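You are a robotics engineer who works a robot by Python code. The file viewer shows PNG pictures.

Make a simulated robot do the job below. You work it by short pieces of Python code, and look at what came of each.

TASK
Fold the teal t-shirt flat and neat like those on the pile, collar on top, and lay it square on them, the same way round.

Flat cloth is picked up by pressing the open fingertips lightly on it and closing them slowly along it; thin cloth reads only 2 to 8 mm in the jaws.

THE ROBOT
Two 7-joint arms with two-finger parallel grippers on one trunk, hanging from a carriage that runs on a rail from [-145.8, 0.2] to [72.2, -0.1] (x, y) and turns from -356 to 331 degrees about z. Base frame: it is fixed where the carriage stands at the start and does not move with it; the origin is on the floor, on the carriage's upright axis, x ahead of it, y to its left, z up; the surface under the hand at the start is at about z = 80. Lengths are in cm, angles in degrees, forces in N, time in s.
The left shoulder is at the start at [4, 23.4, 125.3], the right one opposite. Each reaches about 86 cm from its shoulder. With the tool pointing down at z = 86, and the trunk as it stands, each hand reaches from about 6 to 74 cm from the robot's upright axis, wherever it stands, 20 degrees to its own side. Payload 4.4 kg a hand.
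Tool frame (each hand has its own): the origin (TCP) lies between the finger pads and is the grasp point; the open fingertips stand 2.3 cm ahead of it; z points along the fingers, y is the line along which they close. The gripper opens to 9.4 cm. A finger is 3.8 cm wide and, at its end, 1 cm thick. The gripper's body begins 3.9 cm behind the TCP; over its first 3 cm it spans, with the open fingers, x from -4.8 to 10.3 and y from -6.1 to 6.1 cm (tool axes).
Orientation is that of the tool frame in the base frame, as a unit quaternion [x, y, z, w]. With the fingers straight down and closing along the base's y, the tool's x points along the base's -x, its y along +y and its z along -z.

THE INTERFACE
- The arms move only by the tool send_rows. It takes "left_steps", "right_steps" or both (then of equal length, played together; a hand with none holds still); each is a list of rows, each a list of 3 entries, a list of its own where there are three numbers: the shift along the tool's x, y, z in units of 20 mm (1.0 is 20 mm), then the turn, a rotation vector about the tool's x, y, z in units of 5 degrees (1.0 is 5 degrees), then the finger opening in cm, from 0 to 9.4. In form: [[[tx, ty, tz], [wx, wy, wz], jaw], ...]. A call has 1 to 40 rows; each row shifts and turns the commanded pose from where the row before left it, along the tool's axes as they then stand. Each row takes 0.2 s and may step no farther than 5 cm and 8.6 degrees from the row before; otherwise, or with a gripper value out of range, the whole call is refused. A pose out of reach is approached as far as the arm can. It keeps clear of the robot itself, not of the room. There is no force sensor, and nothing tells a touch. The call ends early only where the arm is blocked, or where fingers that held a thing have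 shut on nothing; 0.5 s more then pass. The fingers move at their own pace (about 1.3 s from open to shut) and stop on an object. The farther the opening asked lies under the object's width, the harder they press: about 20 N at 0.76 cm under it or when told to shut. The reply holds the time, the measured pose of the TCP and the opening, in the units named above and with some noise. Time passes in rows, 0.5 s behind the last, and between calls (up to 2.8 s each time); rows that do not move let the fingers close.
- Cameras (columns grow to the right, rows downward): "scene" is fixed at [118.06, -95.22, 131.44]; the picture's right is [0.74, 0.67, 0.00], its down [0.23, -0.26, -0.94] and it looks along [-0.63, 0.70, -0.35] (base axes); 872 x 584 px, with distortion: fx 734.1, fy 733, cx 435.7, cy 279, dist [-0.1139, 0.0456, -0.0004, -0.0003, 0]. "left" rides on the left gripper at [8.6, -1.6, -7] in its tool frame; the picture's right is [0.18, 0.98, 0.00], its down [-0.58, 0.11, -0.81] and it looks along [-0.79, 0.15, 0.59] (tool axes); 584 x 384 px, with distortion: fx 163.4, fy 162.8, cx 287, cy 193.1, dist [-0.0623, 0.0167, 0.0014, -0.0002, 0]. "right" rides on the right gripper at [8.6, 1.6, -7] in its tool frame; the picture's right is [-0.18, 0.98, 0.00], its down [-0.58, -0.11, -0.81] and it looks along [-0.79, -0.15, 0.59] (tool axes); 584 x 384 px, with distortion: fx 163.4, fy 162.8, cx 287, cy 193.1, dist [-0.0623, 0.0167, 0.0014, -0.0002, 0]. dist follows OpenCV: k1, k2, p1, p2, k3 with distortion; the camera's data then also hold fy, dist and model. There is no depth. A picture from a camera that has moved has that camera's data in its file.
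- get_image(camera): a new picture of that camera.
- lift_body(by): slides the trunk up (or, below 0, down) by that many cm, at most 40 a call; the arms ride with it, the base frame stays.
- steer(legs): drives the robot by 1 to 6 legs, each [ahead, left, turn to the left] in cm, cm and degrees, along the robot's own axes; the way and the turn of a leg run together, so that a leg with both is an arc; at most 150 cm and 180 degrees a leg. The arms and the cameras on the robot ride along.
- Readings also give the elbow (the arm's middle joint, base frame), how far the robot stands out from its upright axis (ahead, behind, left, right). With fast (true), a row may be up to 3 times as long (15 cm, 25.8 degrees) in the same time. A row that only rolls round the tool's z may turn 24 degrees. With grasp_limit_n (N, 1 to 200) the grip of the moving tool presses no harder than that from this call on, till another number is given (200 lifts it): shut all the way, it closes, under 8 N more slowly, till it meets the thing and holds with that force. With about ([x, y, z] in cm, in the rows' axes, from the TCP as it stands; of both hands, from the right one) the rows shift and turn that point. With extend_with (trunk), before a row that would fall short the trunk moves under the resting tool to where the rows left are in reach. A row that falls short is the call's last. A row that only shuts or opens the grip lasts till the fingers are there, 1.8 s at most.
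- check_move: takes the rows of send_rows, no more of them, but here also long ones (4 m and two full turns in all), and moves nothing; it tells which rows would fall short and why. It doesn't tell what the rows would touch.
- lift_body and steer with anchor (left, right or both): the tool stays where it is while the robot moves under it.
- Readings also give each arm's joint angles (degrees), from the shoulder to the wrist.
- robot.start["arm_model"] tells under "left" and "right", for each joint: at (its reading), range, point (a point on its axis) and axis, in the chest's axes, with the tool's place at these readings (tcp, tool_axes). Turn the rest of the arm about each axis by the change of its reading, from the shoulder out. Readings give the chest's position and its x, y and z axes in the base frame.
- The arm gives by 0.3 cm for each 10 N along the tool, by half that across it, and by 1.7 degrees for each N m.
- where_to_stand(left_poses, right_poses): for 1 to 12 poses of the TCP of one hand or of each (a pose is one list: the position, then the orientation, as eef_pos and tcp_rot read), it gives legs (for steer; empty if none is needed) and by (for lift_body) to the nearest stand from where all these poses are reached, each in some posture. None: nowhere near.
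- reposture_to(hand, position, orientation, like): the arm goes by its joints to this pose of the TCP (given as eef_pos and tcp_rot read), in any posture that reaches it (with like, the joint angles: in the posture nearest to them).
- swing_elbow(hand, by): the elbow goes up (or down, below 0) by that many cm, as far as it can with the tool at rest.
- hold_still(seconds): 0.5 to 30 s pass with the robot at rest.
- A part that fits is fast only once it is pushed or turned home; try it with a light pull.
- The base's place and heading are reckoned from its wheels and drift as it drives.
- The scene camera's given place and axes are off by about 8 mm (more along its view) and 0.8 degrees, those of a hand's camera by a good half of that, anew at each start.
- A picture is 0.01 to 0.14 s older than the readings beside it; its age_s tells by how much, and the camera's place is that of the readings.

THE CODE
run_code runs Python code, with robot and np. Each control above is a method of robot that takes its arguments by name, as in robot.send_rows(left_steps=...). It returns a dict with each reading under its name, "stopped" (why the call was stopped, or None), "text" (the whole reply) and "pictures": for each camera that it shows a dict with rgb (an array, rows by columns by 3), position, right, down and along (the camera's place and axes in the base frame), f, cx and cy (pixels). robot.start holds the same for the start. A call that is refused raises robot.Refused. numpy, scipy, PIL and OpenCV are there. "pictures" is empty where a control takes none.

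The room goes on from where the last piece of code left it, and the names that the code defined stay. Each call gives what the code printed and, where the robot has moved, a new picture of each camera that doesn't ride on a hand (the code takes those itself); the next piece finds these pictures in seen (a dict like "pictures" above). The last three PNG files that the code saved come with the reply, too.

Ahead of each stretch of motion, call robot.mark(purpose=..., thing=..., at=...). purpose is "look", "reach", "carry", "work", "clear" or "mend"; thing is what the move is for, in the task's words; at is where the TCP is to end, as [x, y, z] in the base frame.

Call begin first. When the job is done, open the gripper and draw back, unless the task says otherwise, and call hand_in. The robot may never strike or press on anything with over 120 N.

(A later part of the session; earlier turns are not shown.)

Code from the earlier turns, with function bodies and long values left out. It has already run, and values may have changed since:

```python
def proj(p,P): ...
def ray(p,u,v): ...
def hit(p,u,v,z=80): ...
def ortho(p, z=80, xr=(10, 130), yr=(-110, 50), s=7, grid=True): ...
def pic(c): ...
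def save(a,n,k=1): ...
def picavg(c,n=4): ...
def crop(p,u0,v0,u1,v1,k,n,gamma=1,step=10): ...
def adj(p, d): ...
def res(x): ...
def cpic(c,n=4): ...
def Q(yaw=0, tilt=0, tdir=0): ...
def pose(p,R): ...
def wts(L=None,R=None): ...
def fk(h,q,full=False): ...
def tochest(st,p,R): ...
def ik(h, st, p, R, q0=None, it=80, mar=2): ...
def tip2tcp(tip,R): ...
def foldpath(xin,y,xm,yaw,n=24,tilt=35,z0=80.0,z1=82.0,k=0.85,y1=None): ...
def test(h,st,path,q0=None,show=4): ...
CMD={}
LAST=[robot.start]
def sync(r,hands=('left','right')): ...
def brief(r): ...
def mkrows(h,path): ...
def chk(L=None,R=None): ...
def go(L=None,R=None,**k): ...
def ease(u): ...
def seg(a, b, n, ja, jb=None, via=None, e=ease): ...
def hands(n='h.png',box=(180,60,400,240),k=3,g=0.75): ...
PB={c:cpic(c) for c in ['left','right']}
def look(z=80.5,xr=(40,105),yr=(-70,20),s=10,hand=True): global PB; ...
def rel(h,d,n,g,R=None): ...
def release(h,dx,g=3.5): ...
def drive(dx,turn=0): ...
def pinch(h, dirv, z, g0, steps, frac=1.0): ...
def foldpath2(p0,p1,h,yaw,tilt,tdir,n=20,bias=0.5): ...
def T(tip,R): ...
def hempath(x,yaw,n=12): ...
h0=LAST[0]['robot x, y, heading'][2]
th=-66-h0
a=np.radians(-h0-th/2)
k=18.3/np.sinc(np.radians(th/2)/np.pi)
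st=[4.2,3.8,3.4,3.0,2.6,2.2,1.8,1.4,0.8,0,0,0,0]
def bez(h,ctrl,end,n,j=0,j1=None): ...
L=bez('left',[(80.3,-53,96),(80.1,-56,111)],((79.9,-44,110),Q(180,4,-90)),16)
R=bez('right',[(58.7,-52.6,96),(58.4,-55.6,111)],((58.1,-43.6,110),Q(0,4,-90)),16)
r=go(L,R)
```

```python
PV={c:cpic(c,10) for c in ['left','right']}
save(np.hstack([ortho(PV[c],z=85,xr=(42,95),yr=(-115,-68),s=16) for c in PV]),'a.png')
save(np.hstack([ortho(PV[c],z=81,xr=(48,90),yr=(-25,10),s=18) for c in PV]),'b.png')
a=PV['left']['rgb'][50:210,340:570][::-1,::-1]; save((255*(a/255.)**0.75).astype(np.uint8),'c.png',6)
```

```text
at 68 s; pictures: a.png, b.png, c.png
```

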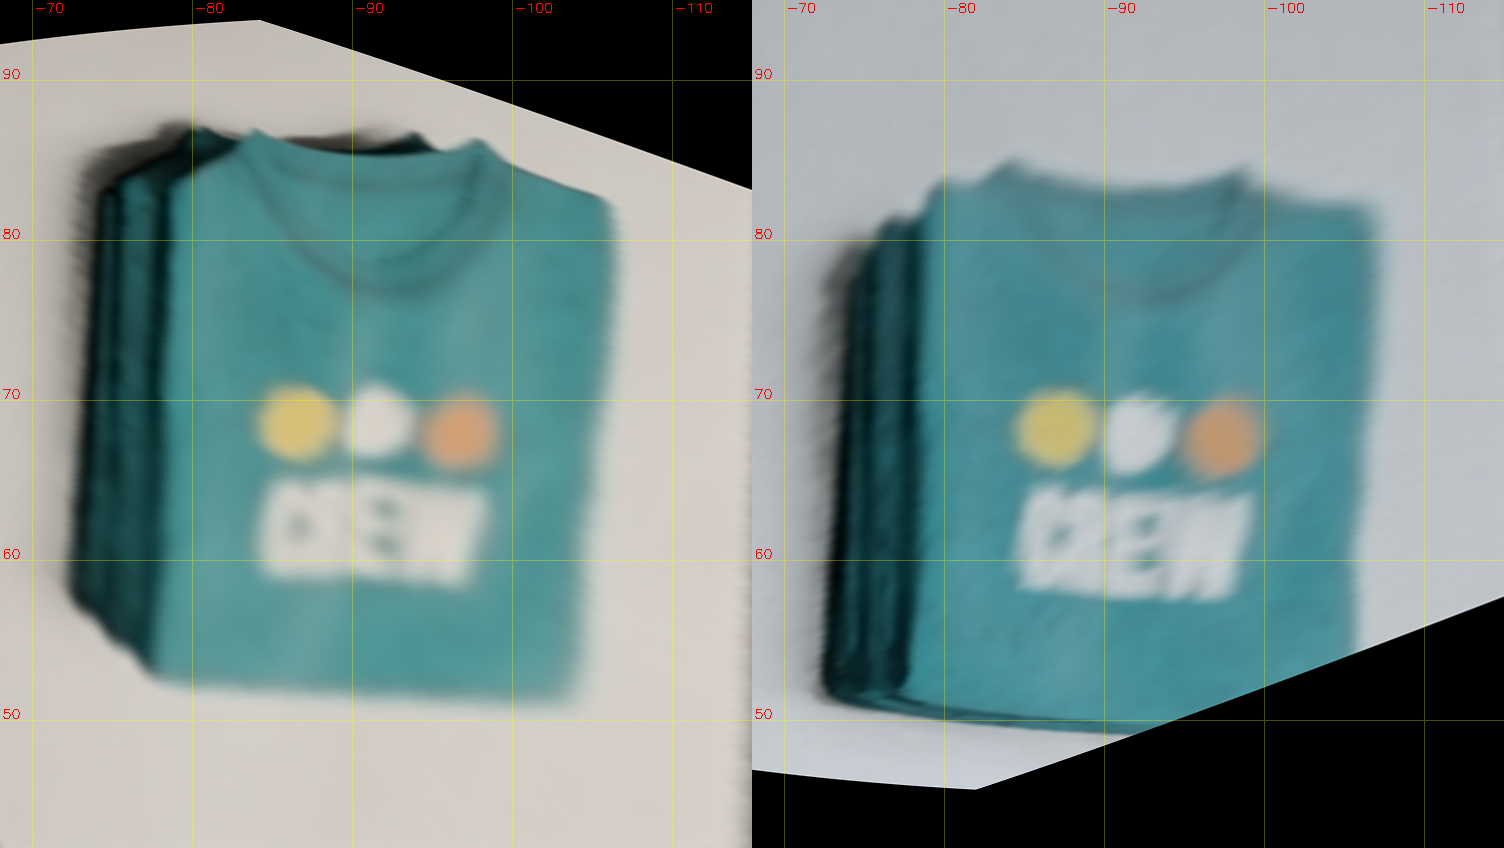

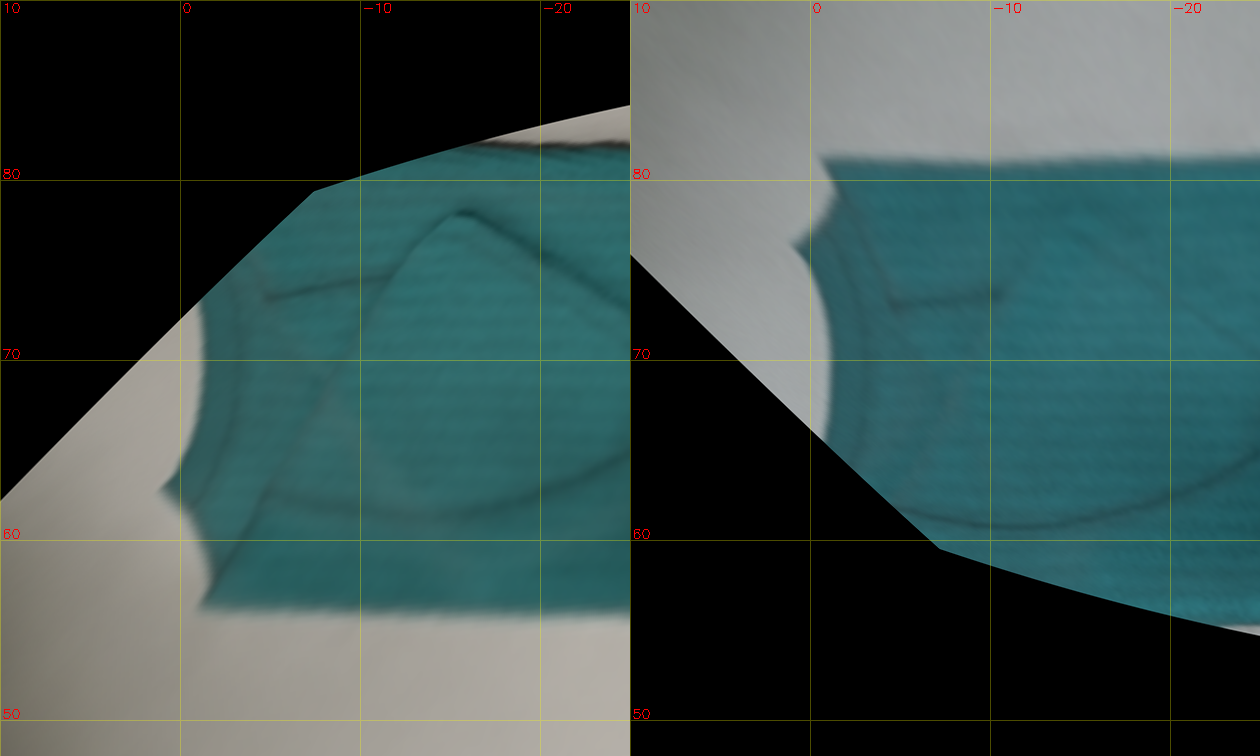

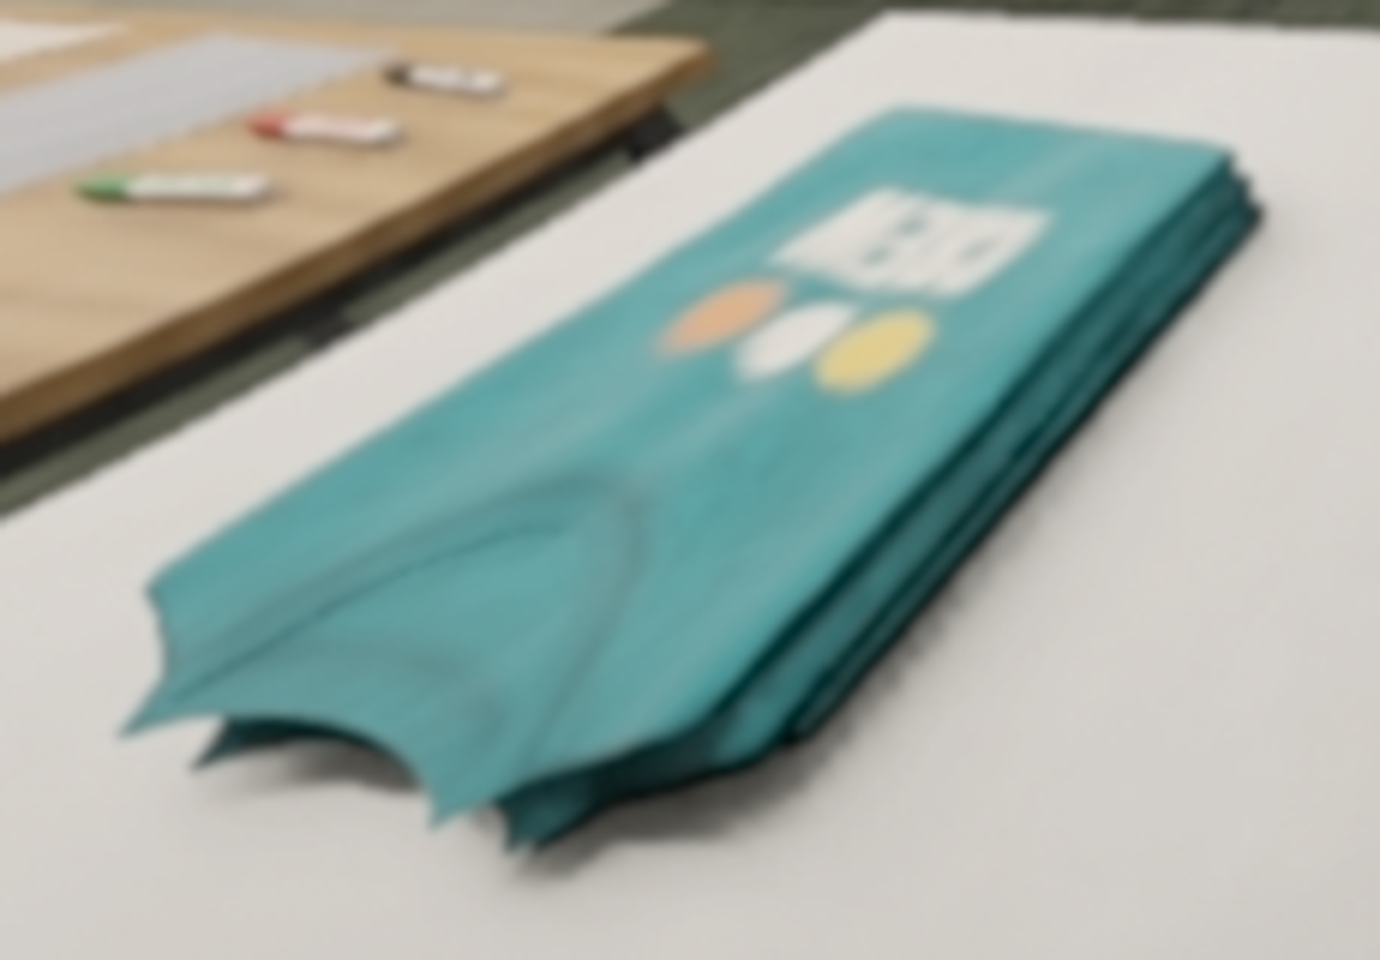

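```python
eL=T((79.4,-8.2,82.9),Q(180,20,-90)); eR=T((57.8,-8.2,82.9),Q(0,20,-90))
L=bez('left',[(79.7,-33,108.5),(79.4,-15,92)],eL,18)
R=bez('right',[(58.0,-32.8,108.5),(57.8,-15,92)],eR,18)
c=chk(L,R)
if 'every row is in reach' in c['text']:
    r=go(L,R); look(z=81,xr=(45,92),yr=(-45,12),s=14)
```

```text
every row is in reach
t 71.9 stopped None base [40.98, 0.12, -65.6] chest [40.95, -0.09, 125.33] out [40.0, 9.0, 67.0, 31.0]
  left [79.4  -7.43 85.14] err [ 0.   -0.02  0.08] 0.3 gap 0.72 q [60.2, 80.3, -123.8, 139.5, 10.3, -49.1, -23.5] elbow [99.9, 15.0, 119.4]
  right [57.67 -7.45 85.02] err [-0.13 -0.04 -0.04] 0.2 gap 0.84 q [56.3, -19.9, -121.8, 109.5, 48.7, -104.4, 74.2] elbow [46.6, -32.3, 104.9]
at 72 s; pictures: scene, o_scene.png, o_hands.png, hands.png
```

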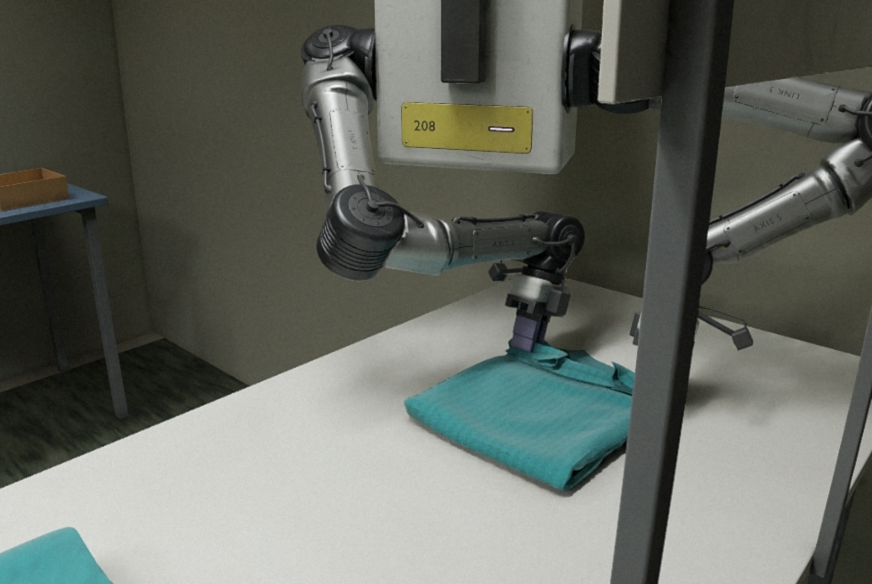

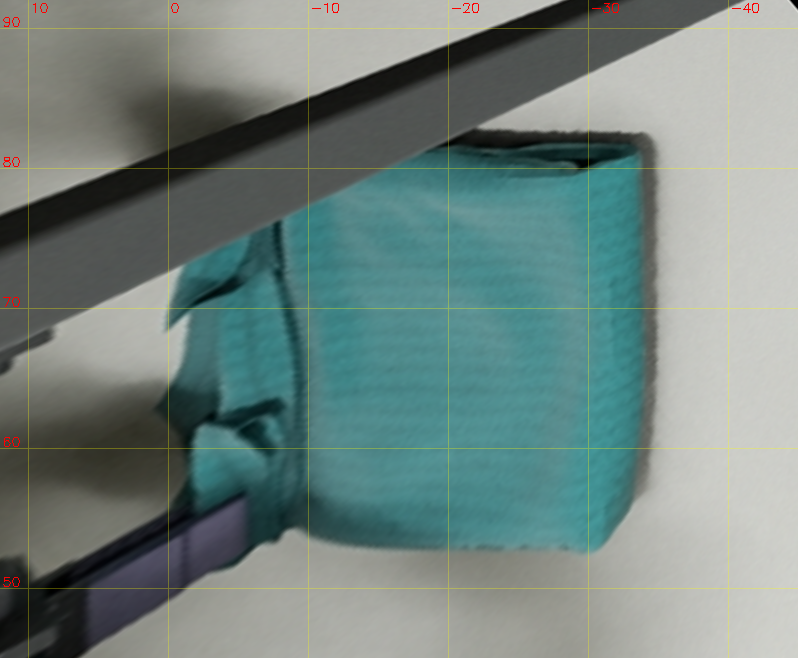

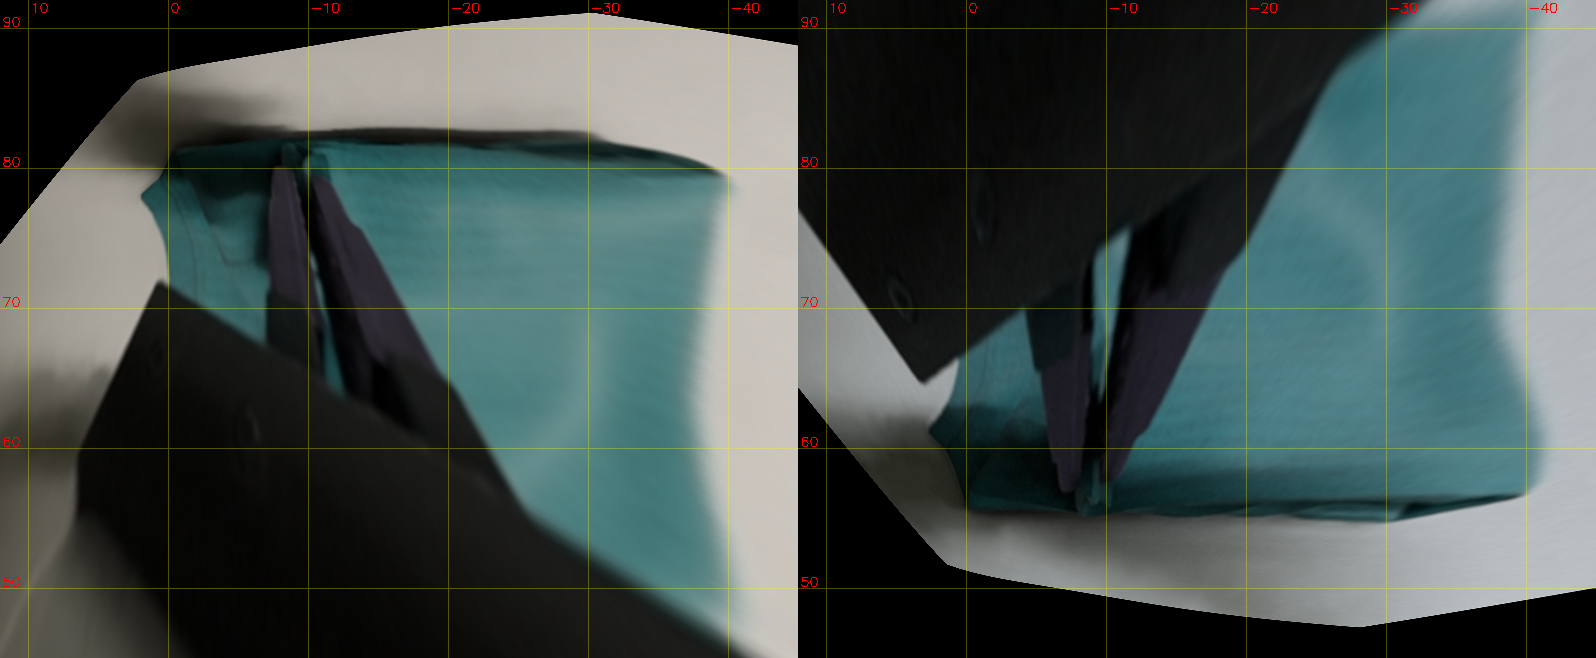

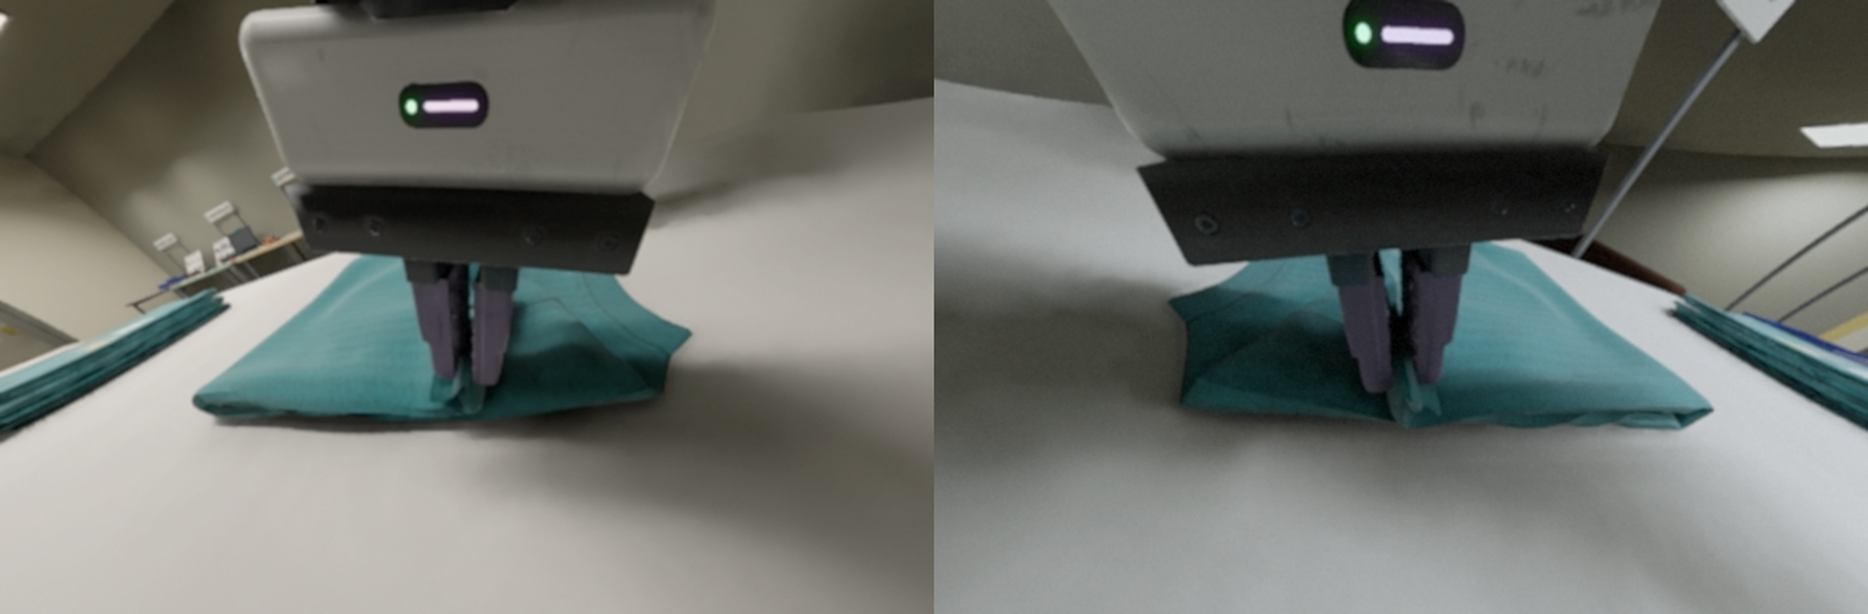

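```python
robot.mark(purpose='work',thing='teal t-shirt (let go of the hem and smooth it)',at=[79,-0.5,84.3])
def relsweep(h,yaw,x):
    p,R=CMD[h]; a0=(p+[0,0.8,0],R)
    a=T((x,-8.2,82.1),Q(yaw,5,90)); b=T((x,-0.3,82.0),Q(yaw,6,90))
    return seg(CMD[h],a0,2,0)+seg(a0,a,7,1.2,5.2)+seg(a,b,8,5.2)
L=relsweep('left',180,79.0); R=relsweep('right',0,58.2)
c=chk(L,R)
if 'every row is in reach' in c['text']:
    r=go(L,R); look(z=81.3,xr=(45,92),yr=(-45,12),s=14)
    Sx=cpic('scene',4); crop(Sx,480,300,660,440,7,'a.png',0.8)
```

```text
every row is in reach
t 75.8 stopped None base [40.98, 0.12, -65.6] chest [40.95, -0.1, 125.34] out [37.0, 9.0, 67.0, 30.0]
  left [78.98 -0.52 84.4 ] err [-0.02  0.02  0.11] 0.4 gap 5.24 q [59.4, 79.7, -123.1, 140.0, 36.4, -63.2, -37.8] elbow [100.0, 14.7, 119.2]
  right [58.08 -0.59 84.25] err [-0.12 -0.05 -0.04] 0.3 gap 5.21 q [46.3, -14.5, -114.6, 109.0, 49.6, -89.5, 65.7] elbow [42.6, -31.0, 99.8]
at 76 s; pictures: scene, o_hands.png, hands.png, a.png
```

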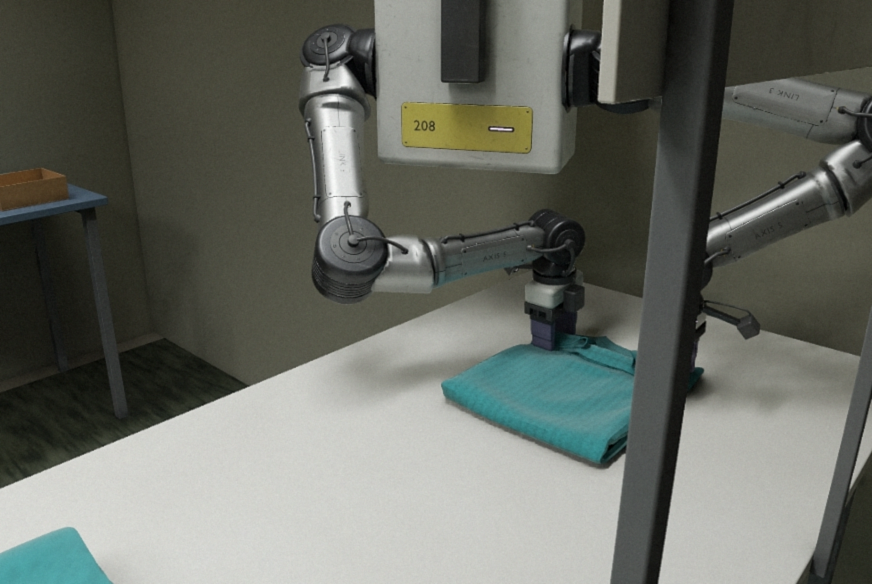

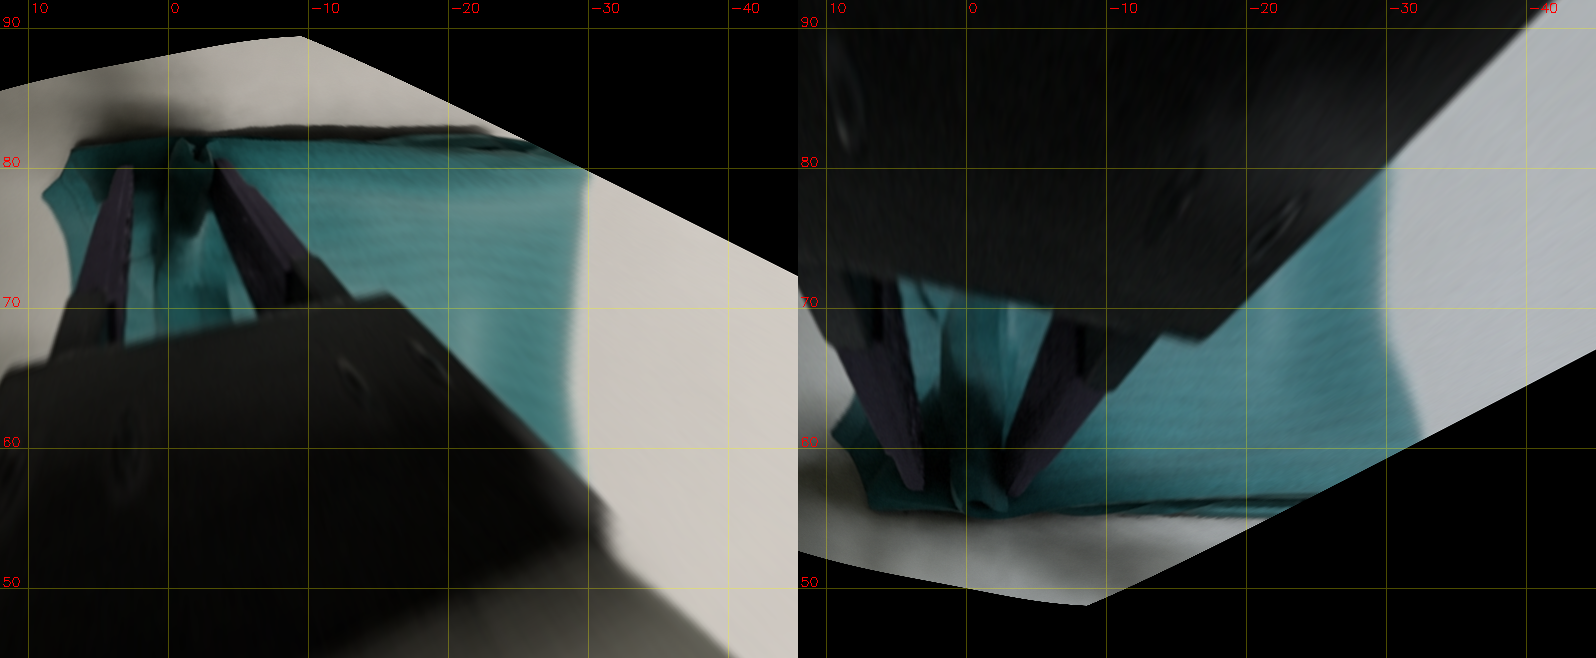

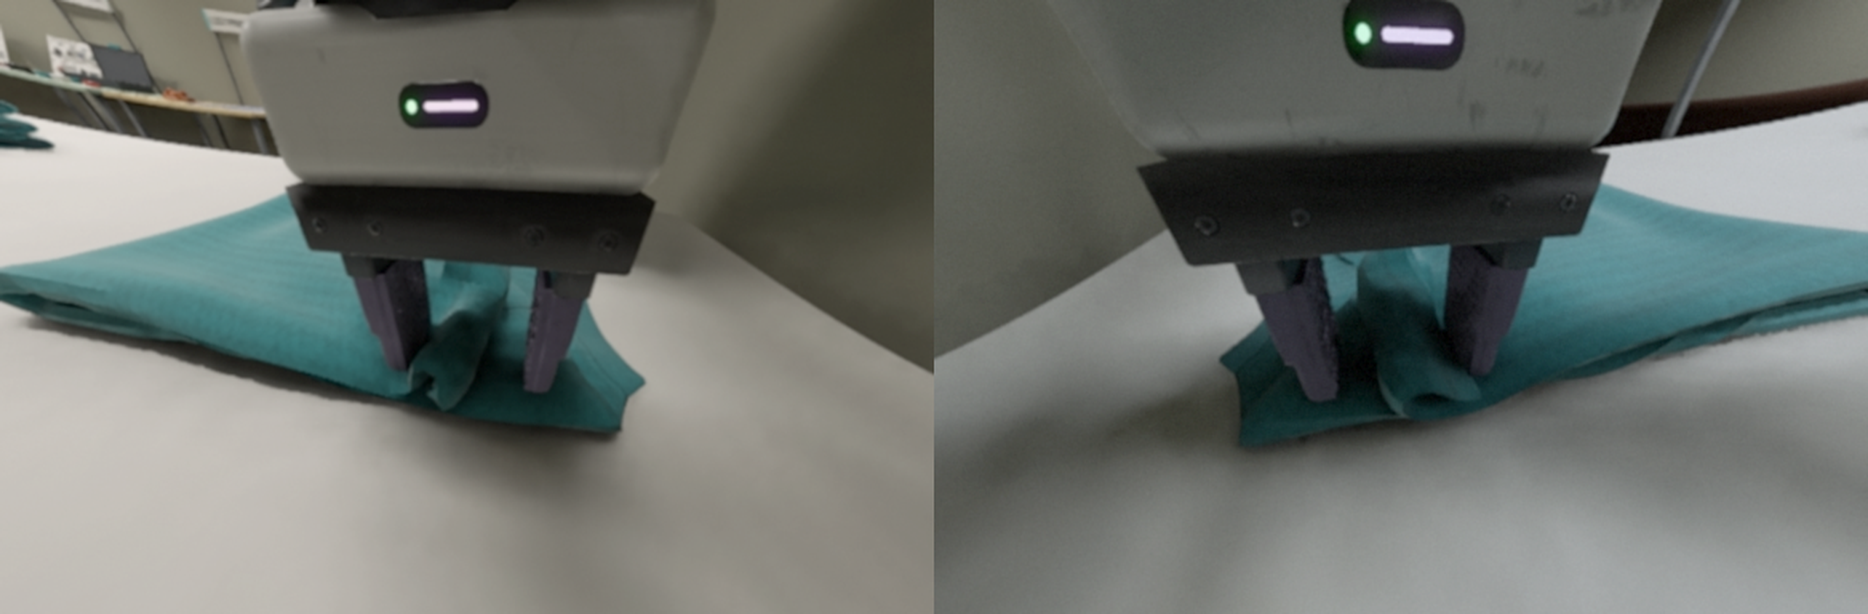

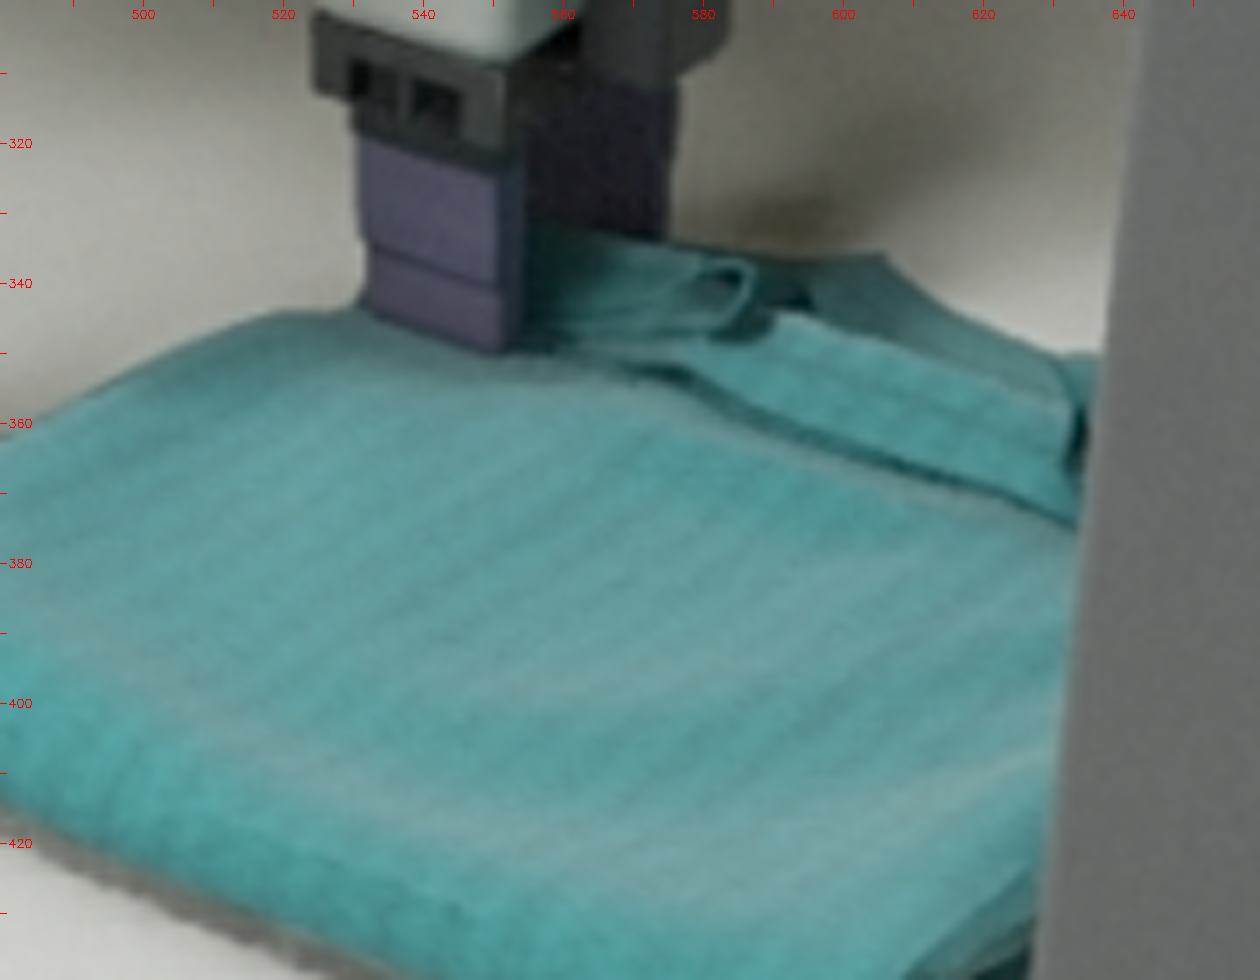

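```python
robot.mark(purpose='mend',thing='teal t-shirt (uncurl the hem)',at=[79,6.5,85.1])
def sw(h,yaw,x):
    b=T((x,6.3,82.8),Q(yaw,6,90)); p=CMD[h][0]
    return seg(CMD[h],b,10,5.2,via=[p+[0,0.2,1.3],p+[0,2,0.9]])
L=sw('left',180,78.6); R=sw('right',0,58.6)
c=chk(L,R)
if 'every row is in reach' in c['text']:
    r=go(L,R); look(z=81.3,xr=(45,92),yr=(-38,19),s=14)
    Sx=cpic('scene',4); crop(Sx,480,300,660,440,7,'a.png',0.8)
```

```text
right hand would fall short: row 8, 9, 10 (row 8: the arm would meet the robot's body; short by 0.7 cm and 0.0 degrees; the last pose is in reach with the trunk moved by 15.0 cm; with extend_with the robot looks for a place from which the rows are in reach)
at 76 s; pictures: scene
```

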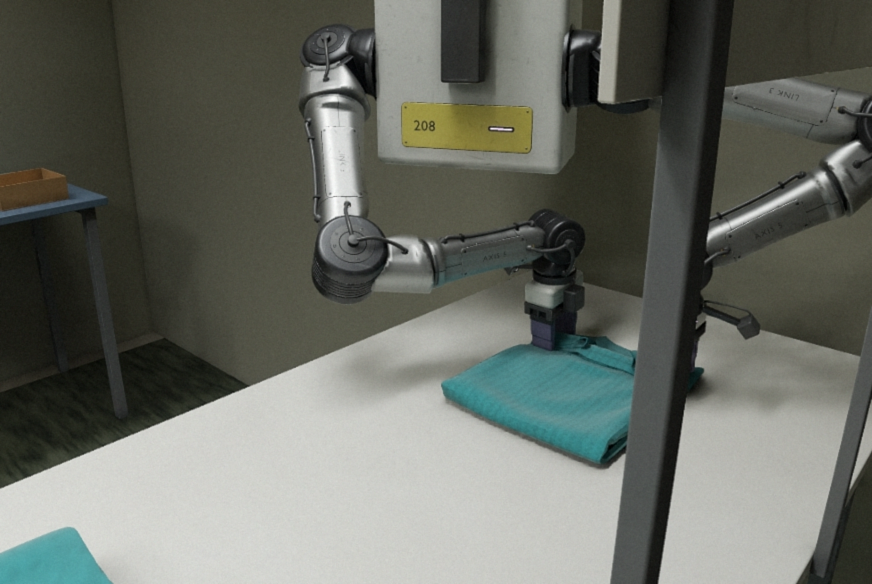

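```python
def sw(h,yaw,x):
    out=[]; p0=CMD[h][0]+2.3*CMD[h][1].apply([0,0,1]); n=10
    for i in range(1,n+1):
        u=i/n; t=6+14*u; R=Q(yaw,t,90)
        yf=-2.9+7.0*ease(u); zf=81.7+0.95*min(1,u/0.3)   # trailing finger
        tip=np.array([p0[0]+(x-p0[0])*u,yf+2.6*np.cos(np.radians(t)),zf+3.1*np.sin(np.radians(t))])
        out.append((tip2tcp(tip,R),R,5.2))
    return out
L=sw('left',180,78.6); R=sw('right',0,58.6)
c=chk(L,R)
if 'every row is in reach' in c['text']:
    r=go(L,R); look(z=81.3,xr=(45,92),yr=(-38,19),s=14)
    Sx=cpic('scene',4); crop(Sx,480,300,660,440,7,'a.png',0.8)
```

```text
every row is in reach
t 78.2 stopped None base [40.98, 0.12, -65.6] chest [40.94, -0.09, 125.34] out [34.0, 9.0, 68.0, 30.0]
  left [78.56  5.8  85.93] err [-0.04  0.04  0.06] 0.1 gap 5.21 q [57.8, 83.1, -124.5, 142.4, 44.6, -71.9, -42.3] elbow [99.5, 16.8, 120.11]
  right [58.49  5.72 85.81] err [-0.11 -0.04 -0.06] 0.3 gap 5.17 q [39.9, -15.7, -112.1, 107.6, 52.3, -82.4, 63.3] elbow [42.1, -27.8, 97.5]
at 78 s; pictures: scene, o_hands.png, hands.png, a.png
```

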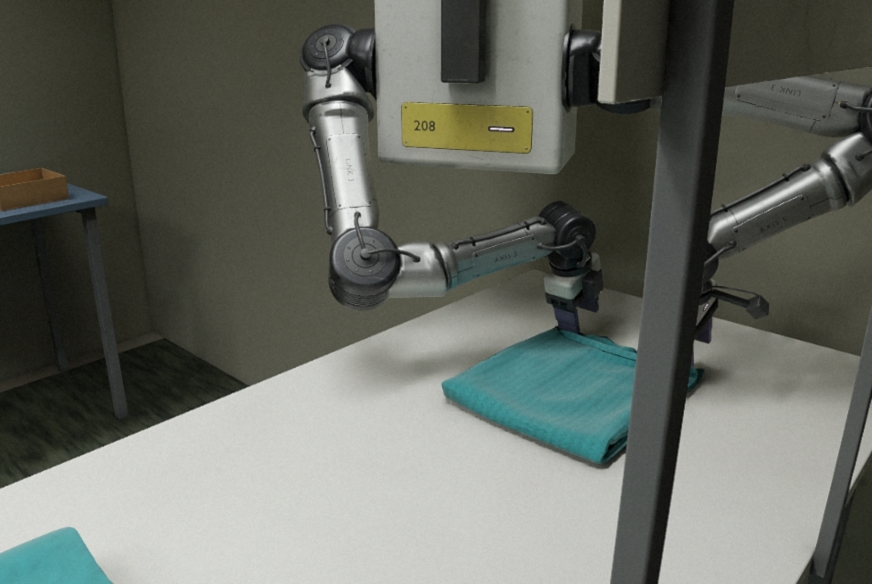

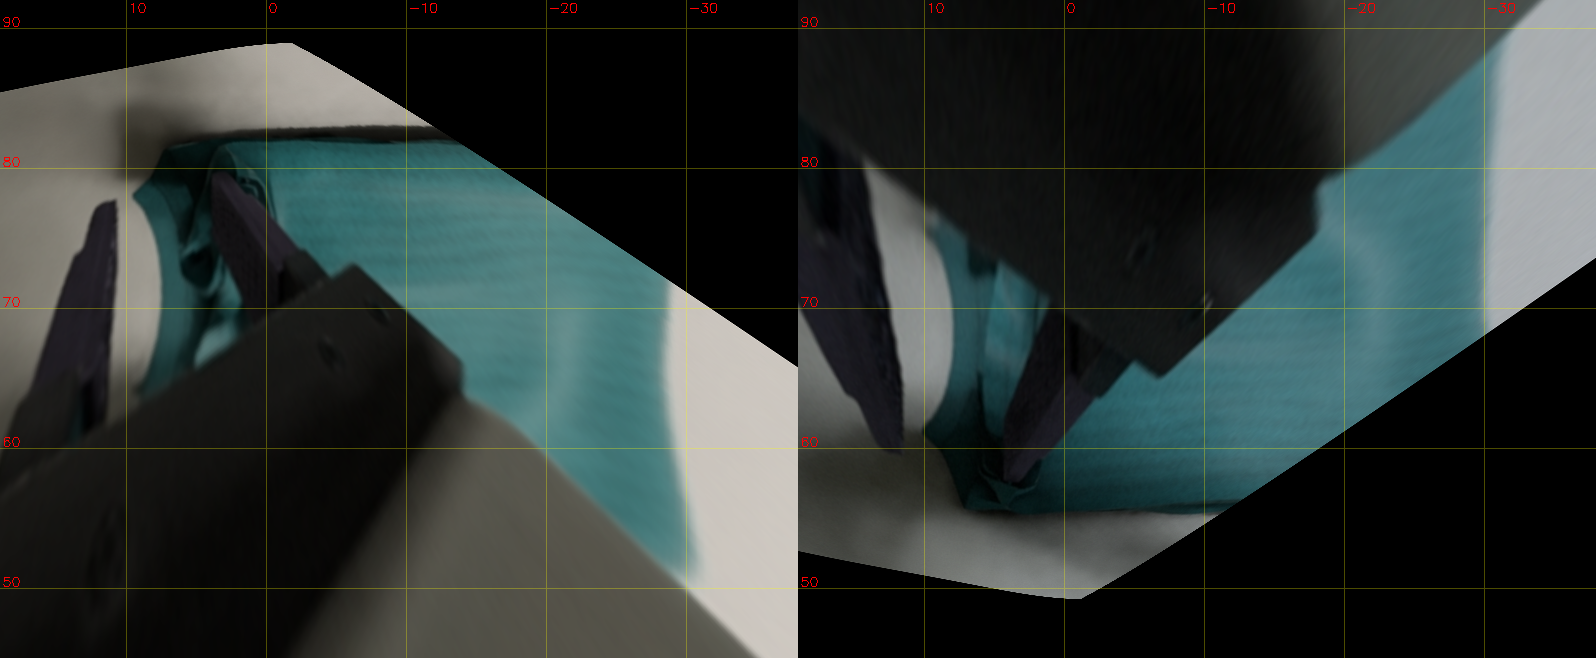

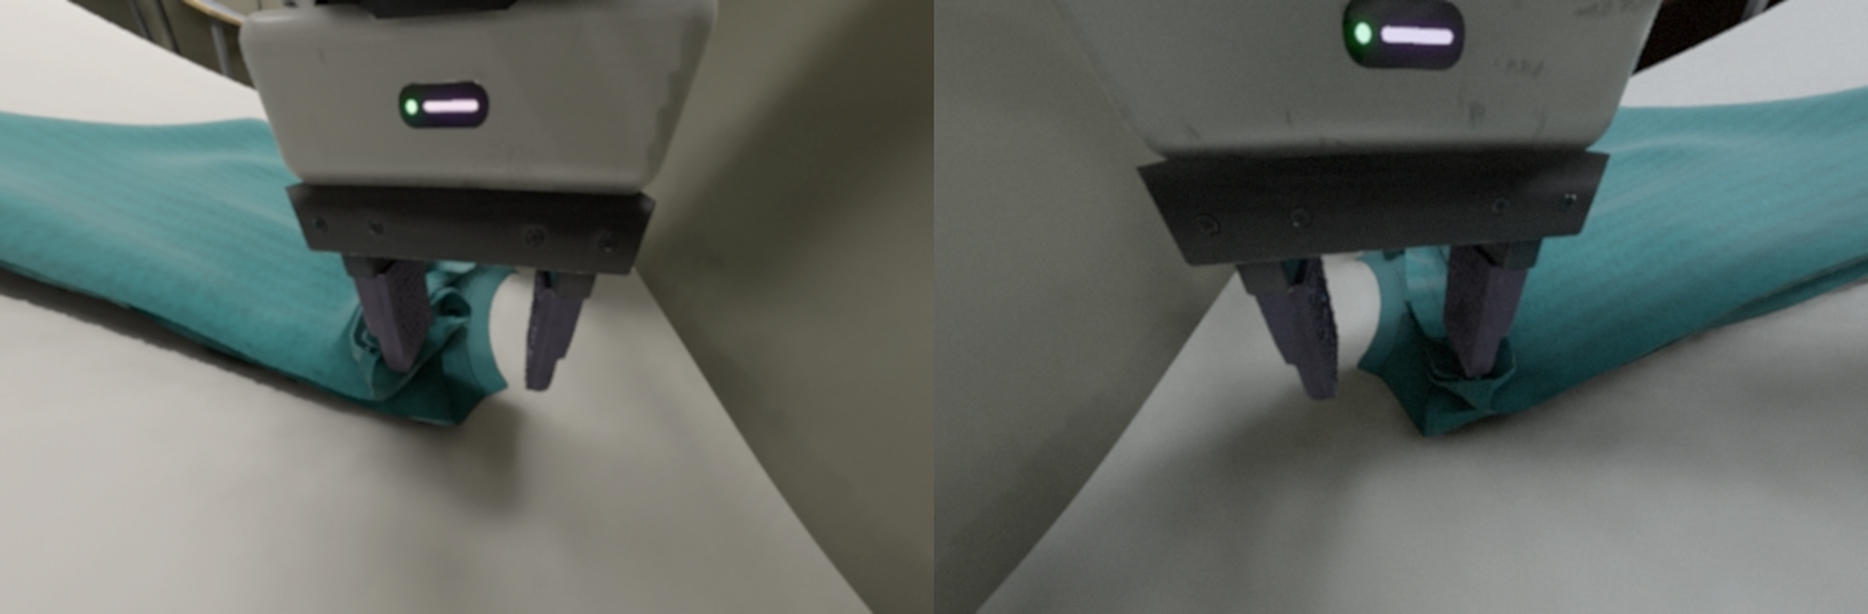

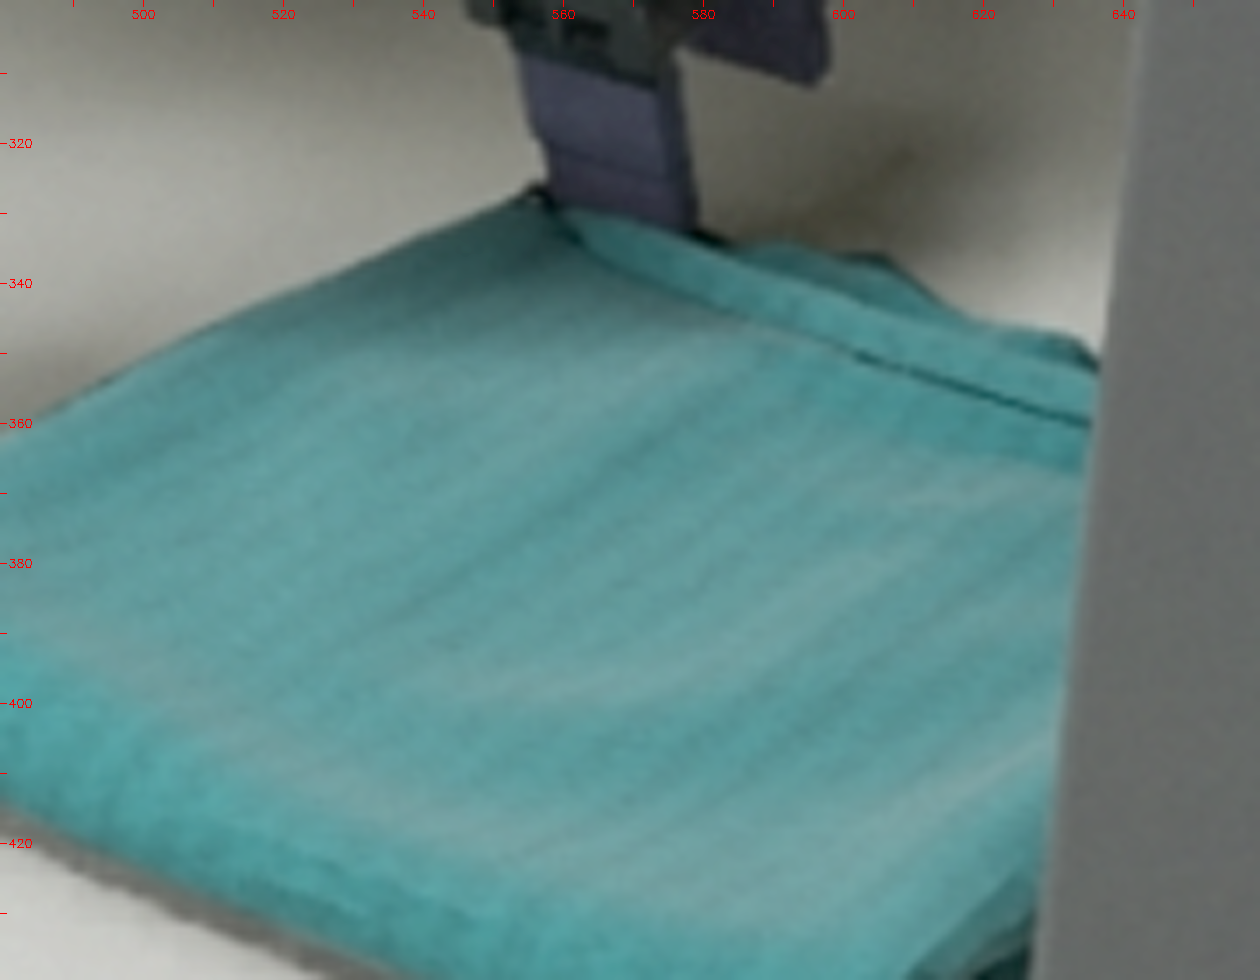

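```python
def sw2(h,yaw,x):
    out=[]; n=7
    for i in range(1,n+1):
        u=i/n; t=20+8*u; R=Q(yaw,t,90); g=5.2-2.8*u
        yf=4.1+4.2*u; zf=82.65-0.2*u
        tip=np.array([x,yf+g/2*np.cos(np.radians(t)),zf+(g/2+0.5)*np.sin(np.radians(t))])
        out.append((tip2tcp(tip,R),R,g))
    return out
L=sw2('left',180,78.6); R=sw2('right',0,58.6)
c=chk(L,R)
if 'every row is in reach' in c['text']:
    r=go(L,R); look(z=81.3,xr=(45,92),yr=(-38,19),s=14)
    Sx=cpic('scene',4); crop(Sx,480,300,660,440,7,'a.png',0.8)
```

```text
every row is in reach
t 80.1 stopped None base [40.98, 0.12, -65.6] chest [40.95, -0.08, 125.34] out [32.0, 9.0, 67.0, 30.0]
  left [78.59  8.34 85.31] err [-0.01  0.06  0.03] 0.3 gap 2.39 q [56.2, 81.7, -125.5, 140.2, 48.8, -75.1, -43.2] elbow [99.6, 16.2, 119.4]
  right [58.47  8.23 85.23] err [-0.13 -0.05 -0.05] 0.5 gap 2.39 q [36.3, -14.7, -111.9, 105.7, 53.1, -76.4, 60.0] elbow [40.8, -26.6, 96.0]
at 80 s; pictures: scene, o_hands.png, hands.png, a.png
```

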